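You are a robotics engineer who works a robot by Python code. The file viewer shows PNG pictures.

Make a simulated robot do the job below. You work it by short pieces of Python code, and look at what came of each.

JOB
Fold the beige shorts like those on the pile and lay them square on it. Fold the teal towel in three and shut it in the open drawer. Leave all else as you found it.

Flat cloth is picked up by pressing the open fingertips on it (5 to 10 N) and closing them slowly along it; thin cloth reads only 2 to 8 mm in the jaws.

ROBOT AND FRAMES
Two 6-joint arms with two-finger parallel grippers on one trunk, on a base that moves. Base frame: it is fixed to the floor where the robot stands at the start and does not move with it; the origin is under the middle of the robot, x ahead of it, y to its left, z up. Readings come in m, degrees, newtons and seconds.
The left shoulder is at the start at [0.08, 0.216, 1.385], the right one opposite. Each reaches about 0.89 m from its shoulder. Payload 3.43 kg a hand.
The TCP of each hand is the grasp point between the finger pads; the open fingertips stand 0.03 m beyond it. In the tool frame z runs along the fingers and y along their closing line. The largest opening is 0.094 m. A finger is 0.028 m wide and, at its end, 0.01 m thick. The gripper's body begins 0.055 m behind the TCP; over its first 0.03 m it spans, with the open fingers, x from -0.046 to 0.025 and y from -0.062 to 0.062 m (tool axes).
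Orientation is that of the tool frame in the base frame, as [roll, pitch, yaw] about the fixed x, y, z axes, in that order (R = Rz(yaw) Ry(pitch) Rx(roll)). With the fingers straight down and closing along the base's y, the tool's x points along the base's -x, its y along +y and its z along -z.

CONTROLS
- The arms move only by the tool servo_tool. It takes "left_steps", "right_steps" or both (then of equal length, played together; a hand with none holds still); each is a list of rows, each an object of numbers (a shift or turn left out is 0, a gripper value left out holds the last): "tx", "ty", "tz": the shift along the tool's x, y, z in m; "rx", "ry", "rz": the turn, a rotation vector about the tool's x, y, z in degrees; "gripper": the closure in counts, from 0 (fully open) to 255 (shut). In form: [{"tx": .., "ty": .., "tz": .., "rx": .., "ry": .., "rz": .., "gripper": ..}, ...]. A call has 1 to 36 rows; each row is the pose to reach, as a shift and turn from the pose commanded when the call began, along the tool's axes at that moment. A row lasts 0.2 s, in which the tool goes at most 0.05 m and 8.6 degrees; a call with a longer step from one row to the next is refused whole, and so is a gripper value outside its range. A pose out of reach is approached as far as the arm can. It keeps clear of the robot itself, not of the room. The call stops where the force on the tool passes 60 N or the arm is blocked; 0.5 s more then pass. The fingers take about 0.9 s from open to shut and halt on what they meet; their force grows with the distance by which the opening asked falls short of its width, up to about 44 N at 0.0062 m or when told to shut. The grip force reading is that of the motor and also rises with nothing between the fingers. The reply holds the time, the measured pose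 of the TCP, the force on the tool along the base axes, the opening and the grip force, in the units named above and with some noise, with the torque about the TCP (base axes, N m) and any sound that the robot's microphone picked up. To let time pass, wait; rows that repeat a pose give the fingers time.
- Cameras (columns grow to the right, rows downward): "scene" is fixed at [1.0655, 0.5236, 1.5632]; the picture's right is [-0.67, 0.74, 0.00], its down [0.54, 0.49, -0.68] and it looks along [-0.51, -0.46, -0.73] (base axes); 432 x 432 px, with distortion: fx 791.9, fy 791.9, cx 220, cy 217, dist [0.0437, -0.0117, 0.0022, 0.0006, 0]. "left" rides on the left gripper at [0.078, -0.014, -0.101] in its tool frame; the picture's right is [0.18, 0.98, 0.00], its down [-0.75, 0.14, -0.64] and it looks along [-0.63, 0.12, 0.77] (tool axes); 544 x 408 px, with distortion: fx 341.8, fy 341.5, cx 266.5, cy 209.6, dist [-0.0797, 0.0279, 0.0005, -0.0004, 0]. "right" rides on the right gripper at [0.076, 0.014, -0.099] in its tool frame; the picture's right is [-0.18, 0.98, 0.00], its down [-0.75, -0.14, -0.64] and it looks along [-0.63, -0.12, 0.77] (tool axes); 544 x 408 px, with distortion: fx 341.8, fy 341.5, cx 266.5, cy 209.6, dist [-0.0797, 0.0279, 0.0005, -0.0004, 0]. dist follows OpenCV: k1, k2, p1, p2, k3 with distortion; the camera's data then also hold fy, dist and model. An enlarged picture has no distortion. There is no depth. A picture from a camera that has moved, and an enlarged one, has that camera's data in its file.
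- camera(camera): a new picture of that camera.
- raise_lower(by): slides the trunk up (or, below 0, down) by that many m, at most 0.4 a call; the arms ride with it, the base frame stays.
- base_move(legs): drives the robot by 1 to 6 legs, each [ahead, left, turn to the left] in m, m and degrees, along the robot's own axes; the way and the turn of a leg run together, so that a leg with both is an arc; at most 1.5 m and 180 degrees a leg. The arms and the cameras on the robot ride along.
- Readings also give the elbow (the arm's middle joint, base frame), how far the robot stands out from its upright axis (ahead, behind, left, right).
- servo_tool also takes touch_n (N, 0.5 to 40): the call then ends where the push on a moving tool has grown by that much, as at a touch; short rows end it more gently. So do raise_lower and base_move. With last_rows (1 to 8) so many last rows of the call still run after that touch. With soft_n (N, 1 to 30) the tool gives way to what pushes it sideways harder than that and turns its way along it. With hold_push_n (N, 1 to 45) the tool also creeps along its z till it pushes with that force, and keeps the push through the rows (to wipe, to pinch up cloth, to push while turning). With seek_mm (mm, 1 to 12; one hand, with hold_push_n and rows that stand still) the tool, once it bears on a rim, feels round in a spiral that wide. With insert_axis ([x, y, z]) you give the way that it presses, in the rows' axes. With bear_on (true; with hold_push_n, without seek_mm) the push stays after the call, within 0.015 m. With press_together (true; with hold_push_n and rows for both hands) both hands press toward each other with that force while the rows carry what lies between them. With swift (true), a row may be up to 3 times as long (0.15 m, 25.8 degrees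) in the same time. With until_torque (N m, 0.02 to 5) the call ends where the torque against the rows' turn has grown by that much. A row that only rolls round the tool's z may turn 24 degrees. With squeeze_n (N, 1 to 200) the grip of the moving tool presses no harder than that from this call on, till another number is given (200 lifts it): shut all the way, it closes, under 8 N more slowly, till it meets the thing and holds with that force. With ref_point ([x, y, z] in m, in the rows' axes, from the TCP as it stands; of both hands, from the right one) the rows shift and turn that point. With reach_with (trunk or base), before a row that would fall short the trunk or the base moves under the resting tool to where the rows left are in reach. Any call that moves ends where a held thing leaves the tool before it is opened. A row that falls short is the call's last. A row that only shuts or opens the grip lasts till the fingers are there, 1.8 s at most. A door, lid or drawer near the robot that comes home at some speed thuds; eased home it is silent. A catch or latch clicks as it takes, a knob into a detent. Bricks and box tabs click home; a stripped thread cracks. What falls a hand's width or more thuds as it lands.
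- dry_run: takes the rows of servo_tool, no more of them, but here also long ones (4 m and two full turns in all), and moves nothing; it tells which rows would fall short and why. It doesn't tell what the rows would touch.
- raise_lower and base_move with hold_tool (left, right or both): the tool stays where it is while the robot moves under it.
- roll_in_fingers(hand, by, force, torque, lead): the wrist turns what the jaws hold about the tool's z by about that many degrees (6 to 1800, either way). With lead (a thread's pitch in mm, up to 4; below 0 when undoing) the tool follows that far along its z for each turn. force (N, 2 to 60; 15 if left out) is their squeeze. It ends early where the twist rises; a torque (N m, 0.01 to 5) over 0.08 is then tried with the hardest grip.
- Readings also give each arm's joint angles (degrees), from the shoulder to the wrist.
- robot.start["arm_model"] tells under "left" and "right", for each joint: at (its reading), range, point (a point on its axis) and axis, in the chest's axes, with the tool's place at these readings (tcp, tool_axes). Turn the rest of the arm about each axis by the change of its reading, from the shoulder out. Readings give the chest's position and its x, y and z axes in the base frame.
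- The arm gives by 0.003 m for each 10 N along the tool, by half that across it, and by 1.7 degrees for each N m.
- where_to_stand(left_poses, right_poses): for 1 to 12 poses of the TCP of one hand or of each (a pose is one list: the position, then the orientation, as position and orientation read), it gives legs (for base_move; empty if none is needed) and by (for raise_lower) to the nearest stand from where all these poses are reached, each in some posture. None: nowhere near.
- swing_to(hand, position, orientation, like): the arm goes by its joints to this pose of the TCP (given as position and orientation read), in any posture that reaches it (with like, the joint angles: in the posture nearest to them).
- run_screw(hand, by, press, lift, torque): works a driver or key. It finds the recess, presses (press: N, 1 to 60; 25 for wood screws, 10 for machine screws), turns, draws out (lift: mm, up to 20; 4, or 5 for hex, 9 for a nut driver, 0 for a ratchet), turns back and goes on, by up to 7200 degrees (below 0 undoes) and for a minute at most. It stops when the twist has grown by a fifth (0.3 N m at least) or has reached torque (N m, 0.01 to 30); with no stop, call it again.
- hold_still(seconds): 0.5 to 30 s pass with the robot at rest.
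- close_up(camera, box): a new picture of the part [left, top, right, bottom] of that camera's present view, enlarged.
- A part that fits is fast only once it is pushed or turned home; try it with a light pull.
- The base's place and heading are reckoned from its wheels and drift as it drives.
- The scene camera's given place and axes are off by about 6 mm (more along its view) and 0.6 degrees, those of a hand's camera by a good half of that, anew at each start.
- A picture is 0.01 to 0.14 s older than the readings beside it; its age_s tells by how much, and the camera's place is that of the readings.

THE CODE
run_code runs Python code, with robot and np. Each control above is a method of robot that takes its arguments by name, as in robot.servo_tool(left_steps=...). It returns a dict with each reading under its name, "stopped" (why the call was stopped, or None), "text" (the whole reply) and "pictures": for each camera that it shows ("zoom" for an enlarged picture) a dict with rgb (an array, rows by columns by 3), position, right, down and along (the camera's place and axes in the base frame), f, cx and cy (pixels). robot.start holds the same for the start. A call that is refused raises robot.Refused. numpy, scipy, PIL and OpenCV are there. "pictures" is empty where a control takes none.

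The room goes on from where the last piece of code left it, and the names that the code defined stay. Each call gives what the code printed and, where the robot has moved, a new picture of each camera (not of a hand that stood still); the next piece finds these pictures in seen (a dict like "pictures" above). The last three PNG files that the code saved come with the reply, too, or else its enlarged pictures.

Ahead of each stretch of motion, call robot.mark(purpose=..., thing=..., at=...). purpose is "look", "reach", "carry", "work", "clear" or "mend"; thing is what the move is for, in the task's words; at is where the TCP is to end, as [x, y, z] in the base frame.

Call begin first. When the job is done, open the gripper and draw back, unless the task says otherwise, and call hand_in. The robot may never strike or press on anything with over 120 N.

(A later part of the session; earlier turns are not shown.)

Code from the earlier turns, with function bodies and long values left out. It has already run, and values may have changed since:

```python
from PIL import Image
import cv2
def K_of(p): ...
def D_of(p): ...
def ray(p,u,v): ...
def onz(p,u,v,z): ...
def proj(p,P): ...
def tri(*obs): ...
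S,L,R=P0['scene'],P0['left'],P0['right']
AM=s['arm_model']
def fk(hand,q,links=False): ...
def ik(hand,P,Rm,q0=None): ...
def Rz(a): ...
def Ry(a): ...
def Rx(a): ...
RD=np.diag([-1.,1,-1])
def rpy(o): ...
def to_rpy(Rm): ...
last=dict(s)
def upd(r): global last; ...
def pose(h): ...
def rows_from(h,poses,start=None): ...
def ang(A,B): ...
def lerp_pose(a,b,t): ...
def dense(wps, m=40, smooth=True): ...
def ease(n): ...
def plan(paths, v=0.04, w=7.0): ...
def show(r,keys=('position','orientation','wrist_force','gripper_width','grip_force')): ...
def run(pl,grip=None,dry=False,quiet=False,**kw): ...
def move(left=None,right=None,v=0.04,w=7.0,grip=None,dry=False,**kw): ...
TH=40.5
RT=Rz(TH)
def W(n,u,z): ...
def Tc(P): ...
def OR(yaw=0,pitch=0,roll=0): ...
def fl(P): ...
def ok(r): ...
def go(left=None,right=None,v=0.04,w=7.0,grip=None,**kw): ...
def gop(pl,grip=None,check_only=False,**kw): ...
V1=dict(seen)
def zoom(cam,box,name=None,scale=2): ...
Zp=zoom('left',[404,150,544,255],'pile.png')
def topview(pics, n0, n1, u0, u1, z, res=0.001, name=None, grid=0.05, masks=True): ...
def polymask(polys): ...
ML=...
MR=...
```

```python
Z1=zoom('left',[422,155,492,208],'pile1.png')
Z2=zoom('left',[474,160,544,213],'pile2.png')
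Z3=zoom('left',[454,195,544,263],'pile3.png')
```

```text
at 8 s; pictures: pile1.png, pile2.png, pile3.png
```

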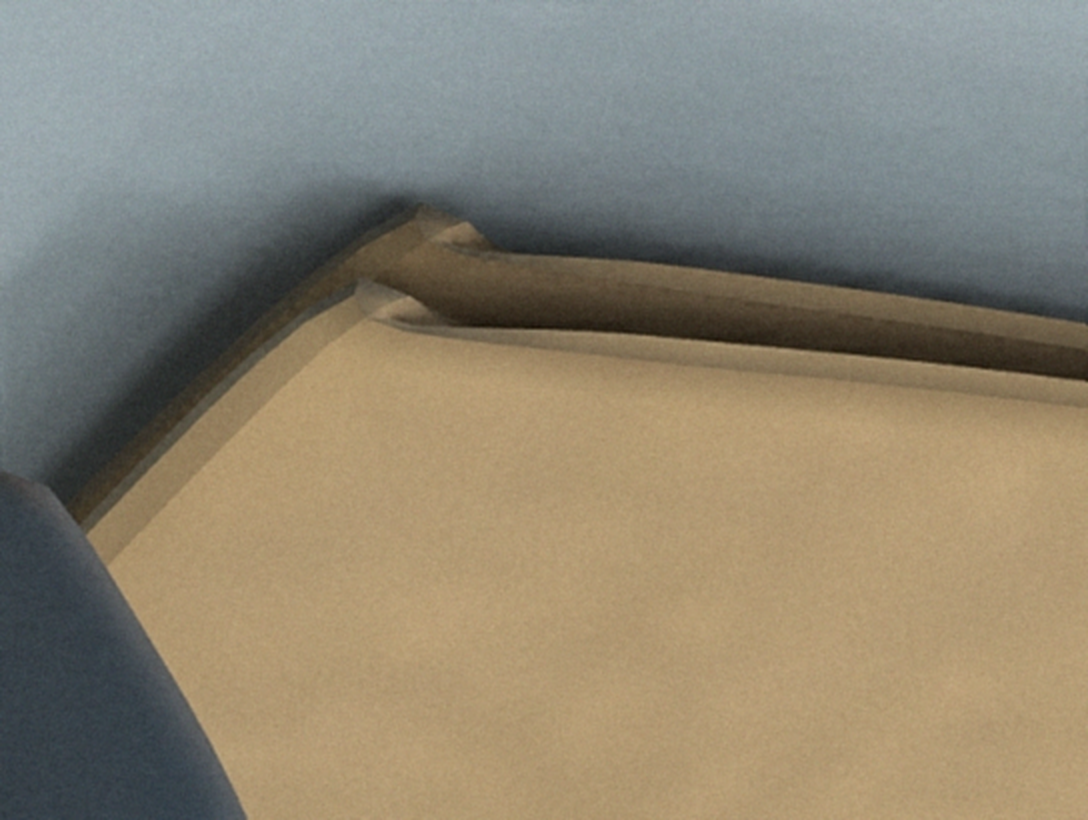

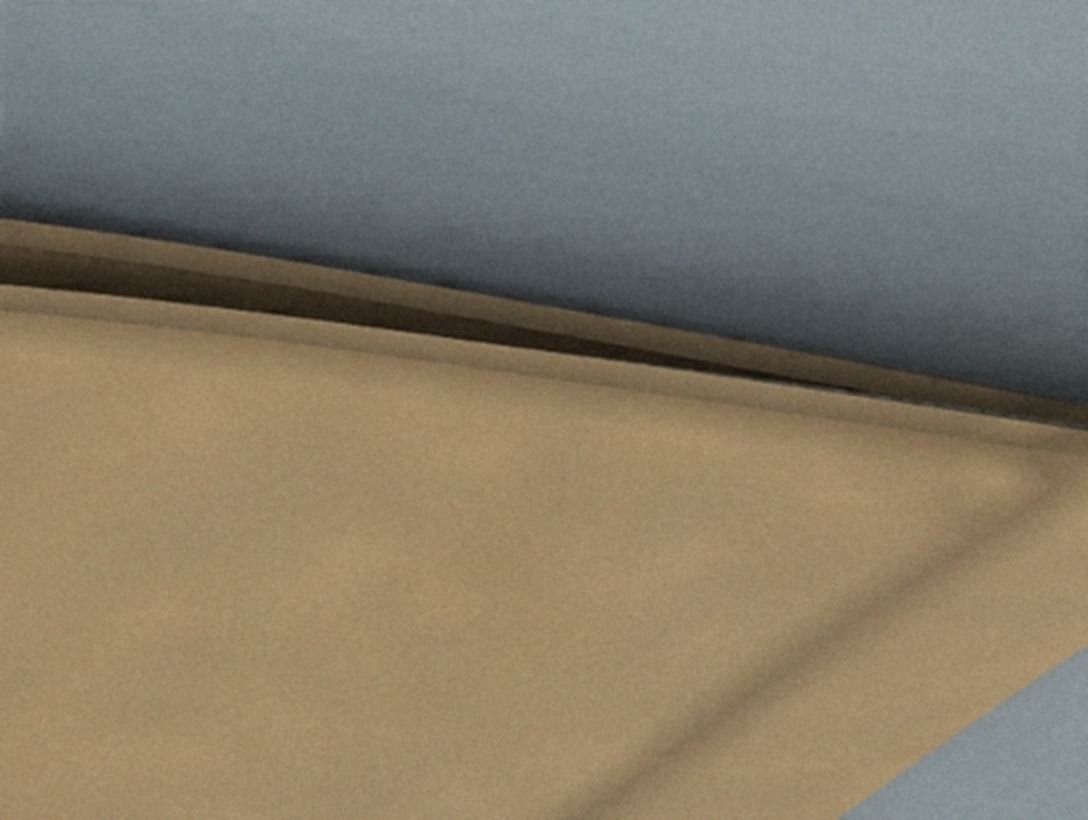

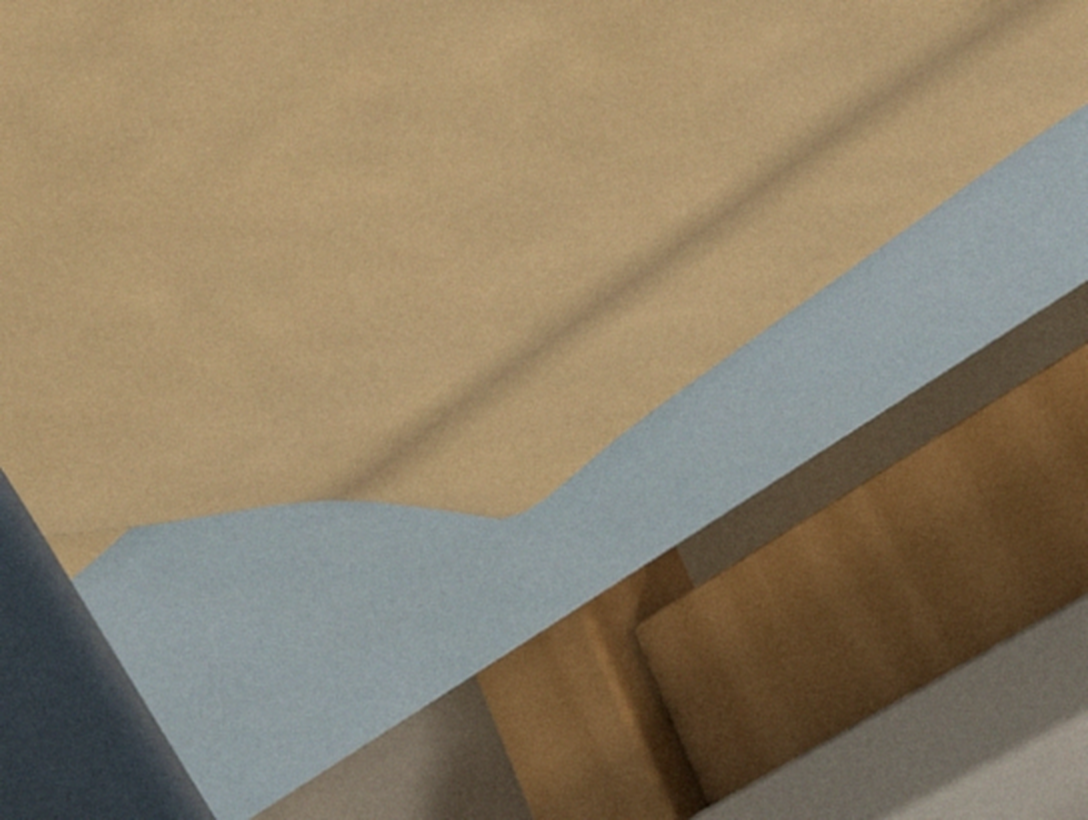

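```python
def in_robot(p,head):
    q=dict(p);Rm=Rz(-head)
    for k in('position','right','down','along'): q[k]=Rm@np.array(p[k])
    return q
Sa=in_robot(S,0);Sb=in_robot(V1['scene'],41.3)
print('anchor FR',tri((Sa,266,245),(Sb,298,299)))
print('estop',tri((Sa,403,302),(Sb,445,270)))
print('FL anchor',onz(Sa,348,338,0.3), 'RR', onz(Sb,310,174,0.3),'RL',onz(Sb,431,197,.3))
print('trunk foot',[onz(Sb,*uv,0.3) for uv in[(323,212),(365,226),(403,214)]])
print('base rim',[onz(Sb,*uv,0.28) for uv in[(290,345),(380,349),(430,348),(246,245),(300,180)]])
def plane(p,a,b):
    o,d1=ray(p,*a);_,d2=ray(p,*b);n=np.cross(d1,d2);n/=np.linalg.norm(n);return n,n@o
Zs=zoom('scene',[232,0,432,400],'s1.png',scale=2)
print(last['text'])
```

```text
anchor FR (array([ 0.1546, -0.1627,  0.2622]), [4.158655909279721e-05, 4.158655909292199e-05])
estop (array([0.0905, 0.1457, 0.276 ]), [0.004636827401889158, 0.0046368274018890095])
FL anchor [0.2572 0.1236 0.3   ] RR [-0.1767 -0.1197  0.3   ] RL [-0.1059  0.1451  0.3   ]
trunk foot [array([-0.0563, -0.099 ,  0.3   ]), array([-0.0158, -0.0116,  0.3   ]), array([-0.0527,  0.0753,  0.3   ])]
base rim [array([ 0.2789, -0.1863,  0.28  ]), array([ 0.2852, -0.0146,  0.28  ]), array([0.2812, 0.081 , 0.28  ]), array([ 0.0248, -0.2684,  0.28  ]), array([-0.1772, -0.1411,  0.28  ])]
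t: 7.9
left_position: [0.366, 0.6016, 1.1954]
left_orientation: [179.9, 14.1, -139.7]
left_wrist_force: [0.6, -1.9, 1.8]
left_moment: [0.13, 0.05, -0.01]
left_gripper_width: 0.0939
left_grip_force: 0.0
left_joint angles: [-0.4, 39.3, 0.0, 84.8, 0.1, -110.0, -0.5]
left_elbow: [0.113, 0.384, 1.247]
right_position: [0.6519, 0.2674, 1.1948]
right_orientation: [-179.9, 14.0, -139.5]
right_wrist_force: [-1.2, -1.6, 1.6]
right_moment: [-0.03, -0.01, -0.05]
right_gripper_width: 0.0939
right_grip_force: 0.1
right_joint angles: [1.3, 38.5, 0.0, 86.2, 0.0, -110.7, -0.5]
right_elbow: [0.397, 0.054, 1.244]
left joints allow a turn about the tool's z of: [170.0, -170.0]
right joints allow a turn about the tool's z of: [170.0, -170.0]
trunk travel left (down, up): [-0.836, 0.004]
robot x, y, heading: [-0.0029, 0.0008, 41.3]
stands out: [0.7, 0.35, 0.34, 0.34]
chest position: [0.0002, 0.0001, 1.5041]
chest axes: [[0.7518, 0.6594, -0.0001], [-0.6594, 0.7518, 0.0], [0.0001, 0.0001, 1.0]]
at 8 s; pictures: s1.png
```

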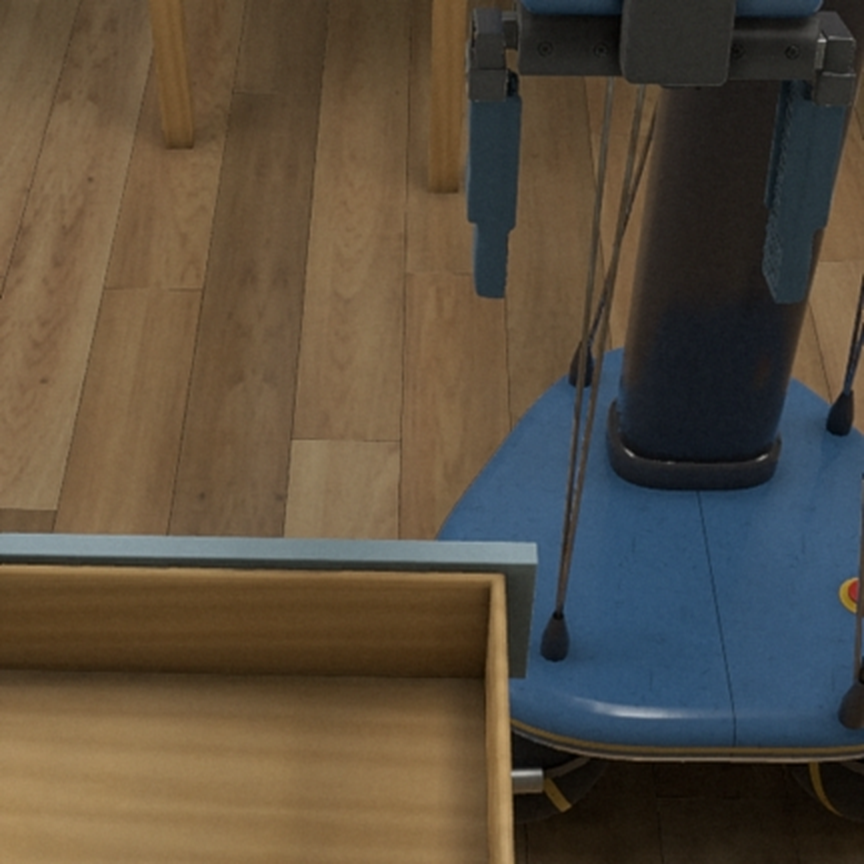

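```python
# analytic IK (geometry only) in chest frame
def arm_geo(h):
    m=AM[h];sh=np.array(m['point'][1]);el=np.array(m['point'][3]);wr=np.array(m['point'][5])
    ax=np.array(m['axis'][4]);ax=ax*np.sign(ax@(wr-el))
    e1=np.degrees(np.arcsin((el-sh)[2]/np.linalg.norm(el-sh)));e2=np.degrees(np.arcsin((wr-el)[2]/np.linalg.norm(wr-el)))
    return dict(sh=sh,L1=np.linalg.norm(el-sh),L2=np.linalg.norm(wr-el),L3=np.linalg.norm(np.array(m['tcp'])-wr),o1=e1-m['at'][1],o2=(e2-e1)-m['at'][3],o3=np.degrees(np.arcsin(ax[2]))-e2)
G={h:arm_geo(h) for h in('left','right')};print(G)
def aik(h,P,Rm):
    g=G[h];w=P-g['L3']*Rm[:,2];d=w-g['sh'];rr=np.hypot(d[0],d[1]);D=np.linalg.norm(d);az=np.arctan2(d[1],d[0])
    reach=g['L1']+g['L2']-D;Dc=min(D,g['L1']+g['L2']-1e-6)
    a=np.arccos(np.clip((g['L1']**2+Dc**2-g['L2']**2)/(2*g['L1']*Dc),-1,1));b=np.arccos(np.clip((g['L2']**2+Dc**2-g['L1']**2)/(2*g['L2']*Dc),-1,1))
    e=np.arctan2(d[2],rr);e1=e-a;e2=e+b;hv=np.array([np.cos(az),np.sin(az),0]);zv=np.array([0,0,1.])
    el=g['sh']+g['L1']*(hv*np.cos(e1)+zv*np.sin(e1));e3=e2+np.radians(g['o3']);f=hv*np.cos(e3)+zv*np.sin(e3)
    q5=np.degrees(np.arccos(np.clip(f@Rm[:,2],-1,1)))
    return dict(az=np.degrees(az),q2=np.degrees(e1)-g['o1'],q4=np.degrees(e2-e1)-g['o2'],q5=q5,reach=reach,sh=g['sh'],el=el,w=w,P=P,R=Rm)
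def segd(a,b,c,d):
    t=np.linspace(0,1,9)[:,None];A=a+(b-a)*t;B=c+(d-c)*t
    return np.linalg.norm(A[:,None]-B[None],axis=2).min()
def caps(k):
    P,Rm=k['P'],k['R'];c=P-0.085*Rm[:,2]
    return [(k['sh'],k['el'],.06),(k['el'],k['w'],.052),(k['w'],c,.048),(c-.045*Rm[:,1],c+.045*Rm[:,1],.035),(c,P+Rm@np.array([.08,0,-.1]),.025),(c,P+.02*Rm[:,2],.025)]
def evalst(st,poses):
    nc,uc,hd,zc=st;Rb=RT@Rz(hd);o=W(nc,uc,zc);ks={}
    for h,(P,Rm) in poses.items(): ks[h]=aik(h,Rb.T@(P-o),Rb.T@Rm)
    m={}
    for h,k in ks.items():
        m[h+'reach']=(k['reach']-0.008)*2;m[h+'q5']=(115-k['q5'])/300;m[h+'q4']=(147-k['q4'])/300;m[h+'az']=(105-abs(k['az']))/300
        m[h+'elz']=k['el'][2]+zc-0.06-0.81
        m[h+'trunk']=min(segd(a,b,np.array([-.02,0,.05]),np.array([-.05,0,-.8]))-r-.12 for a,b,r in caps(k)[1:])
    if len(ks)==2: m['arms']=min(segd(a,b,c,d)-r-r2 for a,b,r in caps(ks['left']) for c,d,r2 in caps(ks['right']))
    return m,ks
ZT=0.788
def tipP(n,u,z,Rm): return W(n,u,z)-0.03*Rm[:,2]
def ORf(pitch,roll,yaw=0): # closing along u; pitch: fingers toward +n; roll>0: fingers toward -u (hand on the +u side)
    return RT@Rz(yaw)@Rx(-roll)@Ry(-pitch)@RD
print(Tc(ORf(20,40)[:,2]))
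from scipy.optimize import differential_evolution as DE
def best(far,phase,hd,roll=0,rolln=None):
    near='right' if far=='left' else 'left'
    def mk(x):
        nc,uc,zc,pf,pn=x
        if phase==0: Rf=ORf(pf,0);Rn=ORf(pn,0);ps={far:(tipP(1.32,-0.03,ZT,Rf),Rf),near:(tipP(0.885,-0.15,ZT,Rn),Rn)}
        else: Rf=ORf(pf,roll);Rn=ORf(pn,roll if rolln is None else rolln);ps={far:(tipP(1.32,0.31,ZT+.02,Rf),Rf),near:(tipP(0.885,0.43,ZT+.02,Rn),Rn)}
        return evalst((nc,uc,hd,zc),ps)[0]
    r=DE(lambda x:-min(mk(x).values()),[(0.4,0.57),(0.0,0.9),(1.15,1.5),(0,30),(-30,30)],maxiter=25,popsize=8,seed=1,polish=False)
    m=mk(r.x);return r.x.round(3),round(-r.fun,3),sorted(m,key=m.get)[:3]
for hd in(0,-20,-40,-60):
    print(hd,'start',best('left',0,hd),'\n   end',best('left',1,hd,35))
for hd in(0,20,40):
    print(hd,'R start',best('right',0,hd),'\n   end',best('right',1,hd,35))
```

```text
{'left': {'sh': array([0.0797, 0.2156, 0.0002]), 'L1': np.float64(0.36425718935938656), 'L2': np.float64(0.31969092886724204), 'L3': np.float64(0.20500087804690006), 'o1': np.float64(-84.14879523826826), 'o2': np.float64(-12.489569467898335), 'o3': np.float64(6.659066630114349)}, 'right': {'sh': array([ 0.0797, -0.2156,  0.0002]), 'L1': np.float64(0.36425470484264166), 'L2': np.float64(0.31979957786088464), 'L3': np.float64(0.20500012195118325), 'o1': np.float64(-84.16306093425771), 'o2': np.float64(-12.486561180739415), 'o3': np.float64(6.656754281829711)}}
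[ 0.342  -0.604  -0.7198]
0 start (array([ 0.57 ,  0.   ,  1.256, 29.056, 11.468]), np.float64(0.027), ['rightq4', 'leftreach', 'rightq5']) 
   end (array([ 0.538,  0.195,  1.284, 29.66 , 29.297]), np.float64(0.02), ['righttrunk', 'arms', 'rightreach'])
-20 start (array([ 0.562,  0.041,  1.313, 29.536, 26.277]), np.float64(0.075), ['righttrunk', 'rightq4', 'leftreach']) 
   end (array([ 0.503,  0.304,  1.309, 21.242, 12.256]), np.float64(0.018), ['leftreach', 'rightreach', 'righttrunk'])
-40 start (array([ 0.535,  0.14 ,  1.308, 29.773, 18.762]), np.float64(0.077), ['rightelz', 'righttrunk', 'rightq5']) 
   end (array([ 0.564,  0.681,  1.283, 28.799, 15.175]), np.float64(0.046), ['righttrunk', 'arms', 'leftreach'])
-60 start (array([ 0.542,  0.24 ,  1.311, 28.615, 20.732]), np.float64(0.103), ['righttrunk', 'rightq5', 'rightelz']) 
   end (array([ 0.57 ,  0.787,  1.284, 28.723, 23.876]), np.float64(0.054), ['righttrunk', 'leftreach', 'rightelz'])
0 R start (array([ 0.556,  0.218,  1.261, 17.281, 25.066]), np.float64(0.024), ['lefttrunk', 'rightreach', 'arms']) 
   end (array([ 0.569,  0.514,  1.286, 29.53 , 15.414]), np.float64(0.054), ['arms', 'rightreach', 'leftelz'])
20 R start (array([ 0.521,  0.127,  1.297, 11.406,  8.846]), np.float64(0.02), ['lefttrunk', 'arms', 'rightreach']) 
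   end (array([ 0.569,  0.381,  1.308, 28.656, 13.445]), np.float64(0.074), ['lefttrunk', 'leftelz', 'rightreach'])
40 R start (array([ 0.438,  0.017,  1.27 , 16.928, 12.917]), np.float64(0.014), ['lefttrunk', 'rightreach', 'arms']) 
   end (array([  0.546,   0.414,   1.399,  28.619, -13.943]), np.float64(0.074), ['lefttrunk', 'rightreach', 'leftq5'])
at 8 s; pictures: none, as the robot has not moved
```

```python
def gw(wd): return float(np.clip(255*(1-wd/0.094),0,255))
tgt=W(0.68,0.47,1.17)
robot.mark(purpose='look',thing='pile of folded shorts',at=fl(tgt))
r=go(left=(tgt,OR(22,12)),right=pose('right'),grip={'left':gw(0.05),'right':gw(0.05)})
```

```text
t 10.2 stopped: None
  left position=[0.2115, 0.799, 1.1691] orientation=[-179.7, 11.9, -117.3] wrist_force=[1.5, -1.1, 0.5] gripper_width=0.0504 grip_force=0.1
  right position=[0.6522, 0.267, 1.195] orientation=[-179.9, 14.0, -139.5] wrist_force=[-0.7, -0.3, 1.7] gripper_width=0.0498 grip_force=0.1
  | left joints allow a turn about the tool's z of: [170.0, -170.0]
  | right joints allow a turn about the tool's z of: [170.0, -170.0]
  | robot x, y, heading: [-0.0029, 0.0008, 41.3]
  | chest position: [0.0003, 0.0003, 1.5041]
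at 10 s; pictures: scene, right, left
```

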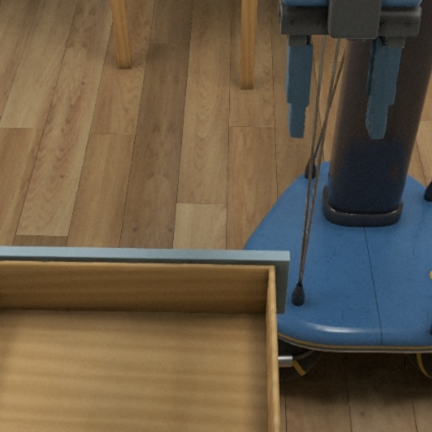

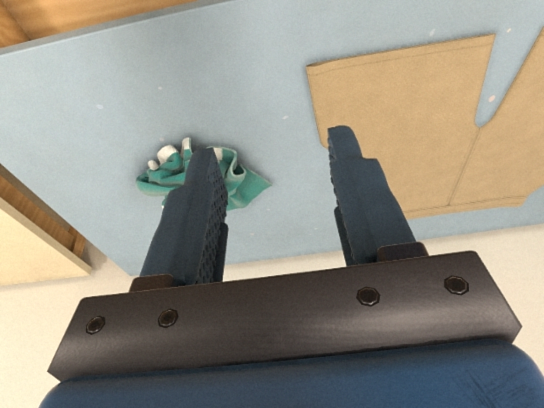

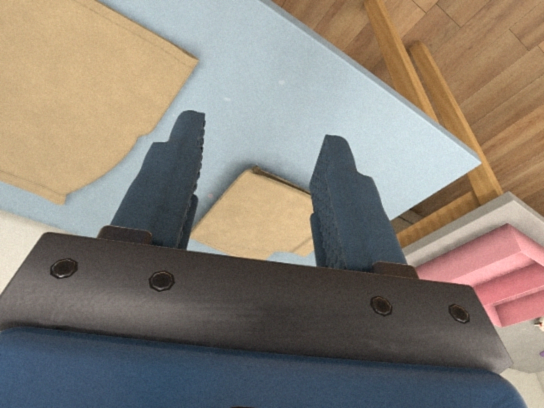

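```python
V2=dict(seen)
Zq=zoom('left',[180,150,330,262],'pile4.png')
Zq2=zoom('left',[236,155,316,215],'pile5.png')
_=topview([(Zq,None)],0.9,1.45,0.5,1.0,0.81,res=0.0006,name='topP.png')
```

```text
at 10 s; pictures: pile4.png, pile5.png, topP.png
```

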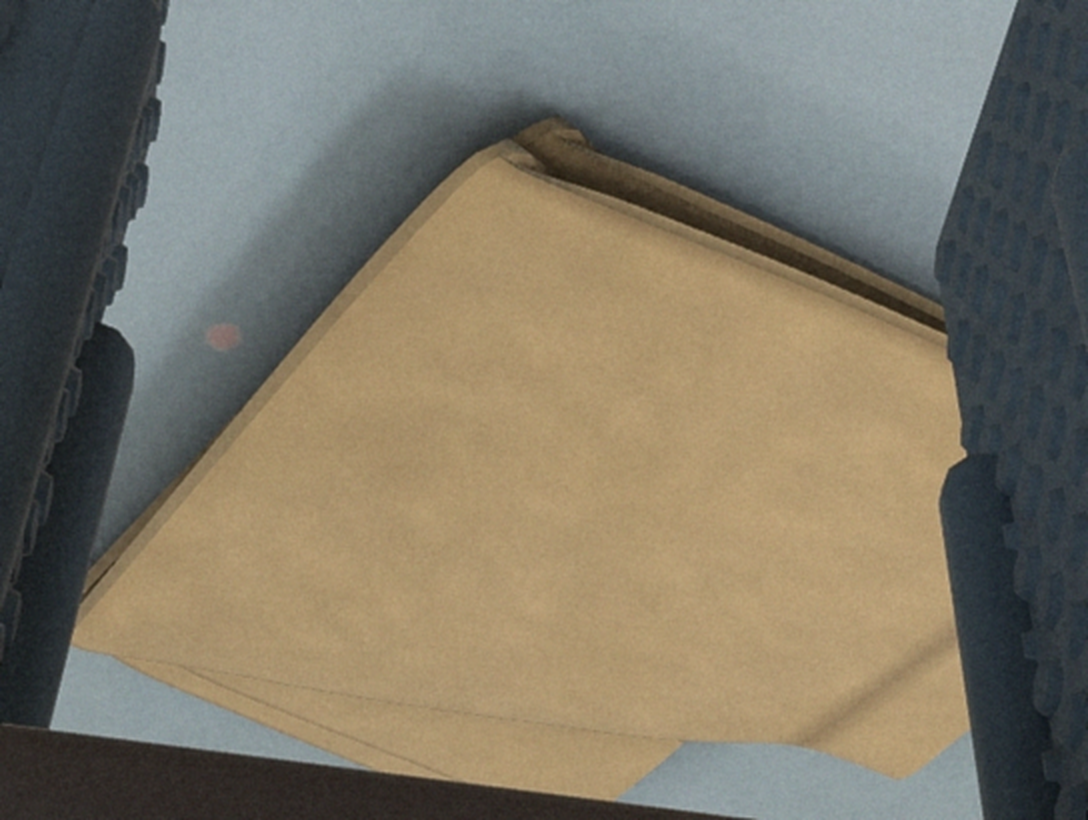

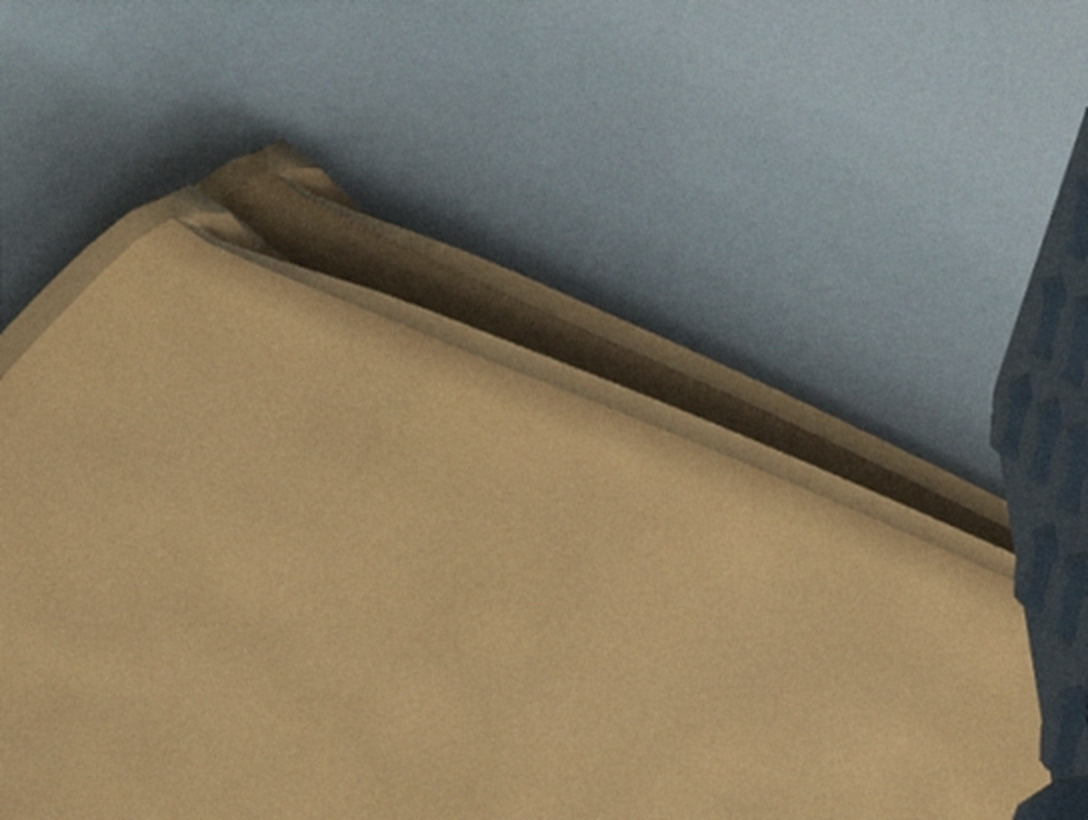

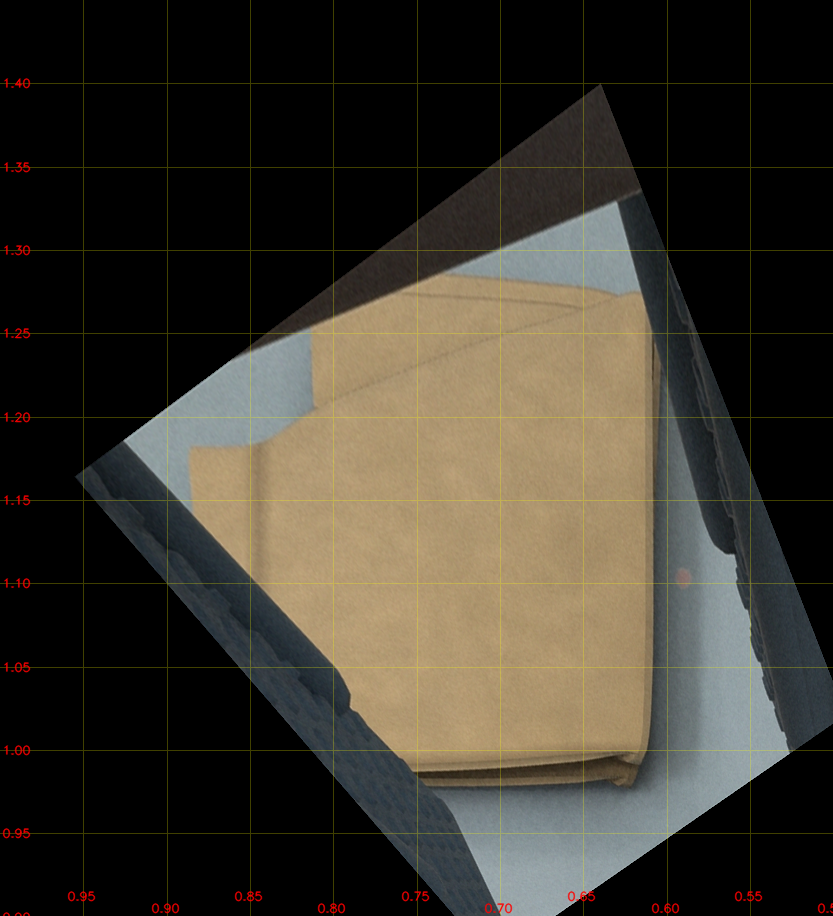

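```python
for a,b in(((712,678),(900,778)),((315,192),(508,140)),((345,152),(552,118)),((462,688),(682,742))):
    X,e=tri((Zp,a[0]/2,a[1]/2),(Zq,b[0]/2,b[1]/2));print(Tc(X),e)
print('hem corner L',[Tc(tri((V1['left'],399,97),(V2['left'],199,60))[0])])
print('speck',[Tc(tri((V1['left'],422.5,120.5),(V2['left'],227,99.5))[0])])
Za=zoom('left',[140,20,220,80],'a.png')
Zb=zoom('right',[295,40,385,108],'b.png')
Zc=zoom('left',[20,110,160,215],'c.png')
```

```text
[1.1587 0.8679 0.8266] [6.903030390822666e-05, 6.903030390828314e-05]
[0.9833 0.6124 0.8193] [9.339698323382576e-05, 9.339698323366186e-05]
[0.981  0.6232 0.806 ] [0.0010125080142996635, 0.0010125080142994744]
[1.189  0.8004 0.8226] [0.00014355233872807128, 0.00014355233872821434]
hem corner L [array([0.8575, 0.4535, 0.7999])]
speck [array([0.8945, 0.517 , 0.7968])]
at 10 s; pictures: a.png, b.png, c.png
```

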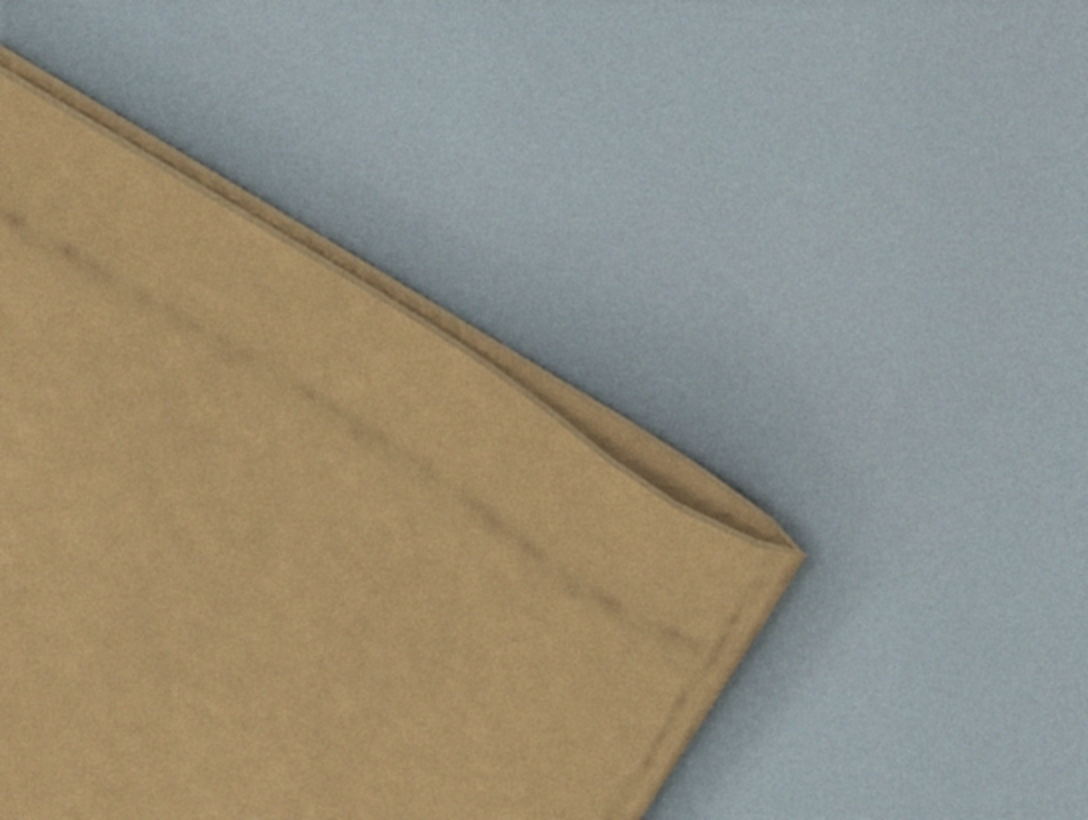

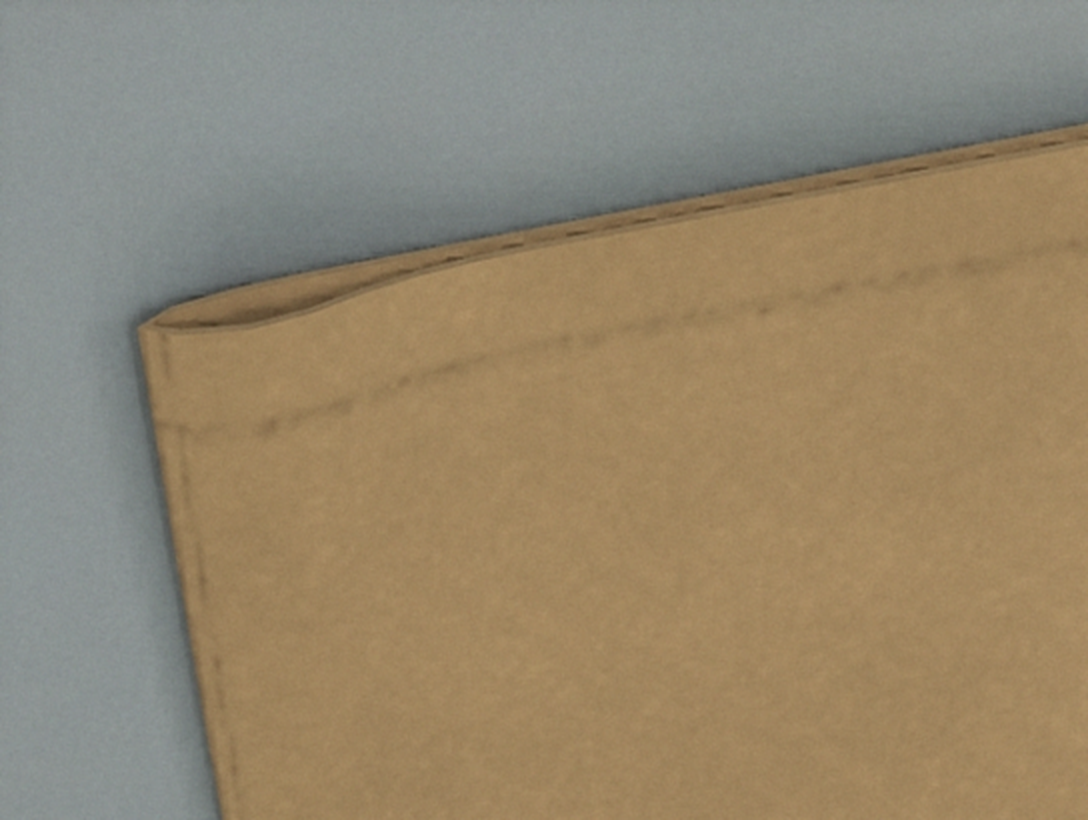

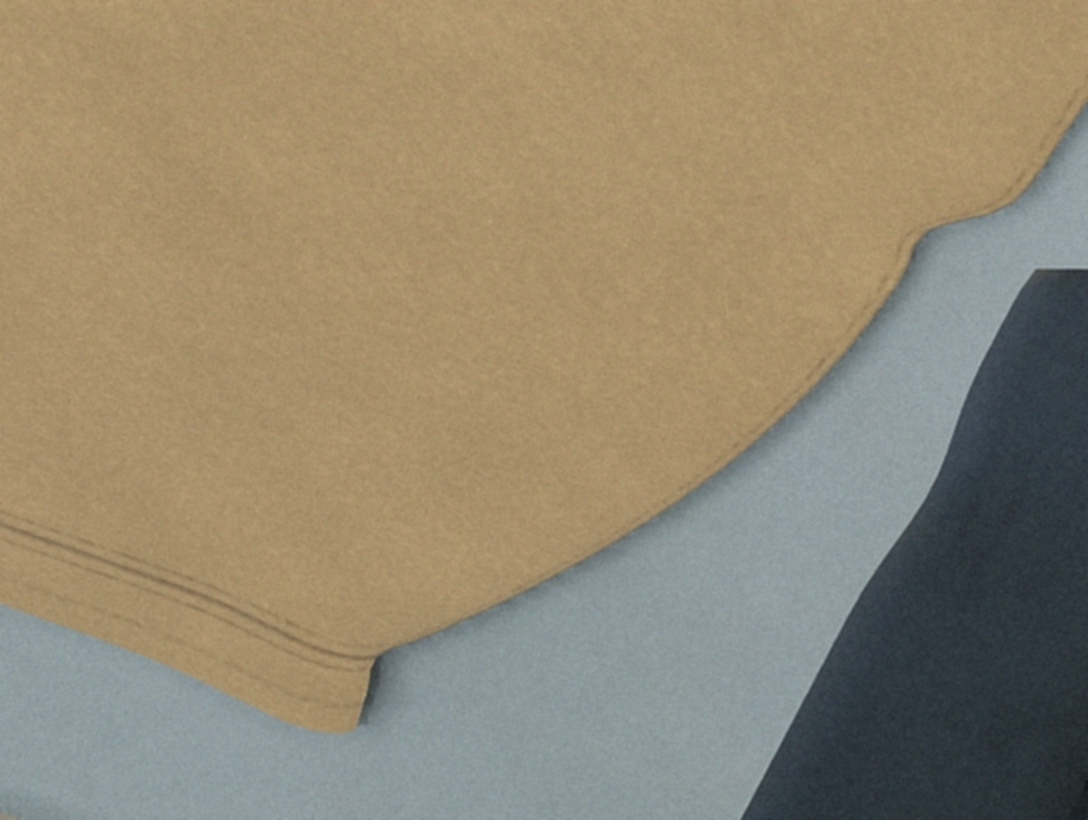

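```python
ZT=0.795
print('left leg',Tc(onz(V2['left'],415,44,0)),Tc(onz(V2['left'],366,-8,0)))
print('right legs',Tc(np.array([1.0618,-0.0314,0])),Tc(np.array([1.2349,-0.2044,0])))
print('table corner',Tc(onz(V2['left'],481,162,ZT)))
def T_on(p,u,v,z): return Tc(onz(p,u,v,z))
for nm,p,uv in[('hemR out',V1['right'],(307,67)),('hemR in',V1['right'],(495,35)),('crotch',V1['right'],(479,127)),('waistR',V1['right'],(371,227)),('waistR2',V1['right'],(367,218)),
  ('hemR in(L)',V1['left'],(178,52)),('hemL in',V1['left'],(225,61)),('hemL out',V1['left'],(399,97)),('crotch',V1['left'],(199,145)),('waistL',V1['left'],(272,237)),('waistL2',V1['left'],(274,229)),('waist mid',V1['left'],(197,228))]:
    print(nm,T_on(p,*uv,0.80))
def best2(hd,roll,rolln,ucmax=0.5):
    def mk(x):
        nc,uc,zc,pf,pn,yf,yn=x
        Rf=ORf(pf,roll,yf);Rn=ORf(pn,rolln,yn);ps={'left':(tipP(1.315,0.31,ZT+.02,Rf),Rf),'right':(tipP(0.885,0.43,ZT+.02,Rn),Rn)}
        return evalst((nc,uc,hd,zc),ps)[0]
    r=DE(lambda x:-min(mk(x).values()),[(0.4,0.57),(0.0,ucmax),(1.15,1.5),(0,30),(-30,30),(-10,10),(-10,10)],maxiter=40,popsize=8,seed=1,polish=False)
    m=mk(r.x);return r.x.round(3),round(-r.fun,3),sorted(m,key=m.get)[:3]
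for hd in(-15,-30,-45):
    for rr in((30,30),(30,10)):
        print(hd,rr,best2(hd,*rr,0.55))
```

```text
left leg [0.8131 1.1448 0.    ] [0.7885 0.8726 0.    ]
right legs [ 0.787  -0.7135  0.    ] [ 0.8063 -0.9574  0.    ]
table corner [0.7476 0.957  0.795 ]
hemR out [ 0.8643 -0.1753  0.8   ]
hemR in [0.8637 0.1019 0.8   ]
crotch [1.0462 0.1329 0.8   ]
waistR [ 1.3482 -0.0501  0.8   ]
waistR2 [ 1.303 -0.063  0.8  ]
hemR in(L) [0.8526 0.1029 0.8   ]
hemL in [0.8538 0.1728 0.8   ]
hemL out [0.8576 0.4535 0.8   ]
crotch [1.0356 0.1384 0.8   ]
waistL [1.3262 0.3353 0.8   ]
waistL2 [1.2871 0.3329 0.8   ]
waist mid [1.3307 0.1389 0.8   ]
-15 (30, 30) (array([ 0.472,  0.255,  1.274, 24.299, 28.261,  4.797, -7.475]), np.float64(0.022), ['righttrunk', 'arms', 'leftreach'])
-15 (30, 10) (array([ 0.569,  0.532,  1.28 , 29.606, 23.568,  5.309,  6.919]), np.float64(0.049), ['rightelz', 'righttrunk', 'rightq5'])
-30 (30, 30) (array([ 0.5  ,  0.548,  1.265, 25.034, 23.157,  4.957,  9.973]), np.float64(0.034), ['righttrunk', 'leftreach', 'arms'])
-30 (30, 10) (array([ 0.527,  0.55 ,  1.286, 26.183, 20.181, -0.096,  8.956]), np.float64(0.053), ['righttrunk', 'rightelz', 'rightq5'])
-45 (30, 30) (array([  0.563,   0.544,   1.421,  16.218, -13.236,   0.313,  -3.702]), np.float64(0.02), ['leftreach', 'arms', 'righttrunk'])
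-45 (30, 10) (array([ 0.447,  0.549,  1.248, 27.828, 26.827, -6.645,  8.453]), np.float64(0.04), ['righttrunk', 'arms', 'rightelz'])
at 10 s; pictures: none, as the robot has not moved
```

```python
UC=0.138
def foldpt(s_,n,rad,hf):
    a=np.pi*s_;return n,UC-rad*np.cos(a),ZT+hf*rad*np.sin(a)+0.012*s_
def frame(s_,pf,pn,rf,rn,shiftf=0,shiftn=0):
    Rf=ORf(pf,rf);Rn=ORf(pn,rn)
    return {'left':(tipP(*foldpt(s_,1.32,0.165,0.7),Rf),Rf),'right':(tipP(*foldpt(s_,0.885,0.283,0.55),Rn),Rn)}
def env(st):
    nc,uc,hd,zc=st;m={}
    m['leg']=np.hypot(nc-0.79,uc-0.875)-0.40
    for nm,p in dict(fr=(0.11,-0.15),fl=(0.14,0.12),rr=(-0.15,-0.13),rl=(-0.13,0.13)).items():
        q=Rz(hd)[:2,:2]@np.array(p)+[nc,uc]
        m['tab'+nm]=0.745-q[0];m['drw'+nm]=q[1]+0.215-0.02
    return m
def total(x,det=False):
    hd,nA,uA,nB,uB,zc,pf0,pn0,pfm,pnm,rfm,rnm,pf1,pn1,uf,un=x
    A=(nA,uA,hd,zc);B=(nB,uB,hd,zc);out={}
    def add(tag,st,fr): out.update({tag+k:v for k,v in evalst(st,fr)[0].items()})
    add('A0',A,frame(0,pf0,pn0,0,0))
    Rf=ORf(pfm,rfm);Rn=ORf(pnm,rnm);d=np.array([nB-nA,uB-uA,0])
    f1={'left':(tipP(1.32,uf,ZT+0.105,Rf),Rf),'right':(tipP(0.885,un,ZT+0.15,Rn),Rn)}
    add('Am',A,f1);add('Bm',B,f1)
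    add('B1',B,frame(1,pf1,pn1,22,18))
    out.update({'A'+k:v for k,v in env(A).items()});out.update({'B'+k:v for k,v in env(B).items()})
    return out if det else -min(out.values())
import time;t0=time.time()
bnds=[(-60,-15),(0.45,0.58),(0,0.4),(0.45,0.58),(0.2,0.55),(1.25,1.5),(0,12),(-5,8),(-10,30),(-10,35),(-30,20),(-30,20),(0,30),(-15,30),(0.12,0.16),(0.08,0.2)]
r=DE(total,bnds,maxiter=40,popsize=5,seed=2,polish=False);print(r.x.round(3),-r.fun,time.time()-t0)
m=total(r.x,True);print([(k,round(m[k],3)) for k in sorted(m,key=m.get)[:12]])
```

```text
[-41.857   0.491   0.043   0.505   0.309   1.277  10.861   0.635   2.645  27.767   3.925 -24.611   0.64   -3.191   0.143   0.111] 0.0033956421906204057 16.590576887130737
[('B1arms', np.float64(0.003)), ('B1righttrunk', np.float64(0.006)), ('Bmleftreach', np.float64(0.012)), ('Amrighttrunk', np.float64(0.012)), ('B1rightreach', np.float64(0.013)), ('A0rightq5', np.float64(0.017)), ('Amarms', np.float64(0.02)), ('Bmrightq5', np.float64(0.023)), ('B1leftreach', np.float64(0.031)), ('Amleftq5', np.float64(0.033)), ('A0leftreach', np.float64(0.035)), ('B1rightq5', np.float64(0.045))]
at 10 s; pictures: none, as the robot has not moved
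```

```python
def chest():
    return np.array(last['chest position']),np.array(last['chest axes']).T
def virt(st,frames,lead=True):
    nc,uc,hd,zc=st;Rb=RT@Rz(hd);o=W(nc,uc,zc);Pc,Rc=chest();pl={h:[] for h in frames[0]}
    for f in frames:
        for h,(P,Rm) in f.items(): pl[h].append((Pc+Rc@(Rb.T@(P-o)),Rc@Rb.T@Rm))
    if lead:
        for h in pl:
            pl[h]=[(Pc+Rc@np.array([0.55,0.25 if h=='left' else -0.25,-0.45]),Rc@Ry(-10)@RD)]+pl[h]
    return robot.dry_run(**{h+'_steps':rows_from(h,p) for h,p in pl.items()})['text']
for st in[(0.55,0.45,-30,1.30),(0.52,0.50,-30,1.30),(0.55,0.50,-45,1.32),(0.56,0.45,-15,1.30),(0.55,0.35,-30,1.30)]:
    fr=[frame(0.7,20,20,10,0),frame(0.85,20,15,20,10),frame(1,20,10,22,10),frame(1,20,10,22,20),frame(1,20,10,22,35)]
    print(st,virt(st,fr))
    for f in fr:
        m=evalst(st,f)[0];print('    ',[(k,round(m[k],3)) for k in sorted(m,key=m.get)[:3]])
```

```text
(0.55, 0.45, -30, 1.3) right hand would fall short: row 2, 3, 4, 5, 6 (row 2: joint 5 at its end (1 is at the shoulder); short by 0.057 m and 5.0 degrees; no clear posture reaches the last pose from here; it does with the base -0.141 m ahead and 0.141 to the left; with reach_with the robot looks for a place from which the rows are in reach)
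     [('rightq5', np.float64(-0.01)), ('rightq4', np.float64(0.045)), ('righttrunk', np.float64(0.062))]
     [('rightq5', np.float64(-0.004)), ('arms', np.float64(0.002)), ('righttrunk', np.float64(0.03))]
     [('arms', np.float64(-0.017)), ('rightq5', np.float64(0.02)), ('righttrunk', np.float64(0.025))]
     [('arms', np.float64(-0.03)), ('rightq5', np.float64(0.009)), ('righttrunk', np.float64(0.015))]
     [('arms', np.float64(-0.011)), ('rightq5', np.float64(-0.002)), ('righttrunk', np.float64(0.002))]
(0.52, 0.5, -30, 1.3) right hand would fall short: row 2, 4, 5, 6 (row 2: joint 5 at its end (1 is at the shoulder); short by 0.012 m and 1.0 degrees; no clear posture reaches the last pose from here; it does with the base -0.071 m ahead and 0.071 to the left; it does with the tool turned by [7.0, 29.0, 4.0] degrees about the base axes; with reach_with the robot looks for a place from which the rows are in reach)
     [('leftreach', np.float64(-0.017)), ('rightq5', np.float64(-0.006)), ('rightq4', np.float64(0.057))]
     [('rightq5', np.float64(0.003)), ('arms', np.float64(0.027)), ('leftreach', np.float64(0.038))]
     [('leftreach', np.float64(0.016)), ('arms', np.float64(0.021)), ('rightq5', np.float64(0.026))]
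     [('arms', np.float64(0.01)), ('leftreach', np.float64(0.016)), ('rightq5', np.float64(0.018))]
     [('rightq5', np.float64(0.009)), ('leftreach', np.float64(0.016)), ('righttrunk', np.float64(0.021))]
(0.55, 0.5, -45, 1.32) right hand would fall short: row 3, 4, 5, 6 (row 3: the arm would meet the robot's body; short by 0.053 m and 6.0 degrees; no clear posture reaches the last pose from here; it does with the base -0.141 m ahead and 0.141 to the left; with reach_with the robot looks for a place from which the rows are in reach)
     [('rightq5', np.float64(0.011)), ('righttrunk', np.float64(0.06)), ('arms', np.float64(0.073))]
     [('arms', np.float64(0.013)), ('rightq5', np.float64(0.021)), ('righttrunk', np.float64(0.026))]
     [('arms', np.float64(-0.009)), ('righttrunk', np.float64(0.017)), ('rightq5', np.float64(0.043))]
     [('arms', np.float64(-0.023)), ('righttrunk', np.float64(0.005)), ('rightq5', np.float64(0.036))]
     [('righttrunk', np.float64(-0.012)), ('arms', np.float64(-0.008)), ('rightq5', np.float64(0.029))]
(0.56, 0.45, -15, 1.3) right hand would fall short: row 2, 3, 4, 5, 6 (row 2: joint 5 at its end (1 is at the shoulder); short by 0.067 m and 4.0 degrees; no clear posture reaches the last pose from here; it does with the base -0.071 m ahead and 0.071 to the left; it does with the tool turned by [14.0, 26.0, 4.0] degrees about the base axes; with reach_with the robot looks for a place from which the rows are in reach)
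     [('rightq5', np.float64(-0.015)), ('leftreach', np.float64(-0.014)), ('rightq4', np.float64(0.009))]
     [('rightq5', np.float64(-0.017)), ('arms', np.float64(0.021)), ('leftreach', np.float64(0.039))]
     [('rightq5', np.float64(0.008)), ('arms', np.float64(0.016)), ('leftreach', np.float64(0.017))]
     [('rightq5', np.float64(-0.007)), ('arms', np.float64(0.006)), ('leftreach', np.float64(0.017))]
     [('rightq5', np.float64(-0.023)), ('leftreach', np.float64(0.017)), ('righttrunk', np.float64(0.022))]
(0.55, 0.35, -30, 1.3) right hand would fall short: row 2, 3, 4, 5, 6 (row 2: joint 5 at its end (1 is at the shoulder); short by 0.081 m and 5.0 degrees; no clear posture reaches the last pose from here; it does with the base -0.212 m ahead and 0.212 to the left; with reach_with the robot looks for a place from which the rows are in reach)
     [('rightq5', np.float64(-0.01)), ('arms', np.float64(0.011)), ('righttrunk', np.float64(0.032))]
     [('arms', np.float64(-0.062)), ('rightq5', np.float64(-0.002)), ('righttrunk', np.float64(-0.0))]
     [('arms', np.float64(-0.06)), ('righttrunk', np.float64(-0.002)), ('rightq5', np.float64(0.026))]
     [('arms', np.float64(-0.042)), ('righttrunk', np.float64(-0.014)), ('rightq5', np.float64(0.015))]
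     [('righttrunk', np.float64(-0.03)), ('arms', np.float64(-0.001)), ('rightq5', np.float64(0.007))]
at 10 s; pictures: scene
```

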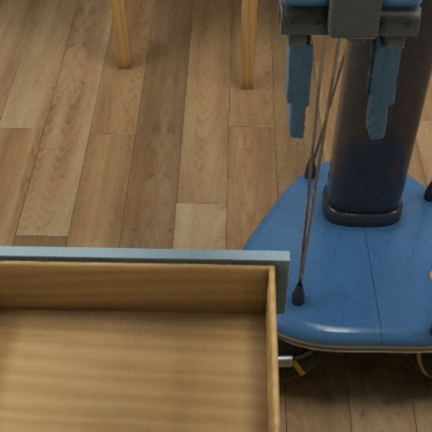

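```python
def marg(st,fr):
    m=evalst(st,fr)[0]
    for k in list(m):
        if k.endswith('trunk'): m[k]-=0.015
    m.update(env(st));m['leg']+=0.01
    return m
def startA(x,pfmax):
    hd,nc,uc,zc,pf,pn,yf,yn=x
    Rf=ORf(pf,0,yf);Rn=ORf(pn,0,yn)
    return (nc,uc,hd,zc),{'left':(tipP(1.31,0.32,ZT,Rf),Rf),'right':(tipP(0.885,0.44,ZT,Rn),Rn)}
res={}
for pfmax,pnmax in((10,10),(20,10),(20,20)):
    f=lambda x:-min(marg(*startA(x,pfmax)).values())
    r=DE(f,[(-60,0),(0.42,0.58),(0.2,0.7),(1.2,1.45),(0,pfmax),(-10,pnmax),(-15,15),(-10,20)],maxiter=70,popsize=10,seed=3,polish=False,tol=1e-3)
    m=marg(*startA(r.x,0));st,fr=startA(r.x,0);res[pfmax,pnmax]=r.x
    print(pfmax,pnmax,r.x.round(3),[(k,round(float(m[k]),3)) for k in sorted(m,key=m.get)[:5]]);print('   ',virt(st,[fr]))
```

```text
10 10 [-49.152   0.519   0.556   1.261   9.77    8.973 -13.263  19.85 ] [('leg', 0.028), ('righttrunk', 0.028), ('leftreach', 0.029), ('rightq5', 0.029), ('arms', 0.035)]
    right hand would fall short: row 2 (row 2: the arm would meet the robot's body; short by 0.016 m and 2.0 degrees; no clear posture reaches the last pose from here; it does with the base 0.0 m ahead and 0.1 to the left; it does with the tool turned by [-14.0, 6.0, 2.0] degrees about the base axes; with reach_with the robot looks for a place from which the rows are in reach)
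20 10 [-39.681   0.527   0.541   1.29   19.276   9.636 -13.424  16.948] [('righttrunk', 0.033), ('tabfl', 0.033), ('arms', 0.033), ('leftreach', 0.033), ('leg', 0.035)]
    every row is in reach
20 20 [-37.719   0.523   0.539   1.263  19.492  17.343 -12.716  19.437] [('righttrunk', 0.037), ('rightelz', 0.037), ('tabfl', 0.038), ('leftreach', 0.038), ('leg', 0.039)]
    every row is in reach
at 10 s; pictures: scene
```

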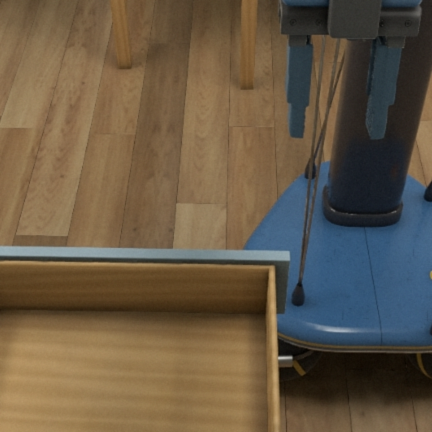

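```python
def base_T():
    x,y,h=last['robot x, y, heading'];p=Tc(np.array([x,y,0]));return p[0],p[1],h-TH
def leg_to(n,u,hd,frm=None):
    n0,u0,h0=base_T() if frm is None else frm
    th=hd-h0;d=Rz(-h0)[:2,:2]@np.array([n-n0,u-u0])
    if abs(th)>1e-3:
        t=np.radians(th);d=Rz(-th/2)[:2,:2]@d/(np.sin(t/2)/(t/2))
    return [float(d[0]),float(d[1]),float(th)]
robot.mark(purpose='reach',thing='beige shorts, left waist and hem corners',at=fl(W(1.31,0.32,0.83)))
l=leg_to(0.32,0.42,-39);print(l)
show(upd(robot.base_move(legs=[l])));print(base_T())
l=leg_to(0.525,0.54,-39);print(l)
if np.hypot(l[0],l[1])<0.3:
    show(upd(robot.base_move(legs=[l])));print(base_T())
```

```text
[0.1707730818674659, 0.5099768332189958, -39.8]
t 13.1 stopped: None
  left position=[0.6333, 1.0046, 1.1673] orientation=[-179.7, 11.8, -155.1] wrist_force=[0.1, -2.1, 0.4] gripper_width=0.0504 grip_force=0.0
  right position=[0.6549, 0.3145, 1.1946] orientation=[-179.8, 13.9, -177.3] wrist_force=[-1.4, -2.8, 0.8] gripper_width=0.0498 grip_force=0.2
  | robot x, y, heading: [-0.0255, 0.4985, 3.4]
  | chest position: [-0.0231, 0.5046, 1.5041]
(np.float64(0.3043594999697958), np.float64(0.39562329908403515), -37.1)
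[0.0847659395345042, 0.24969575335468505, -1.8999999999999986]
t 15.1 stopped: None
  left position=[0.7198, 1.2196, 1.1719] orientation=[180.0, 12.1, -157.3] wrist_force=[-0.5, -1.9, 0.4] gripper_width=0.0504 grip_force=0.1
  right position=[0.7157, 0.529, 1.1949] orientation=[179.9, 14.0, -179.6] wrist_force=[0.5, -0.1, -0.3] gripper_width=0.0498 grip_force=0.1
  | robot x, y, heading: [0.0474, 0.748, 1.3]
  | chest position: [0.0446, 0.7425, 1.5041]
(np.float64(0.5218303829204188), np.float64(0.5379998247779725), -39.2)
at 15 s; pictures: scene, right, left
```

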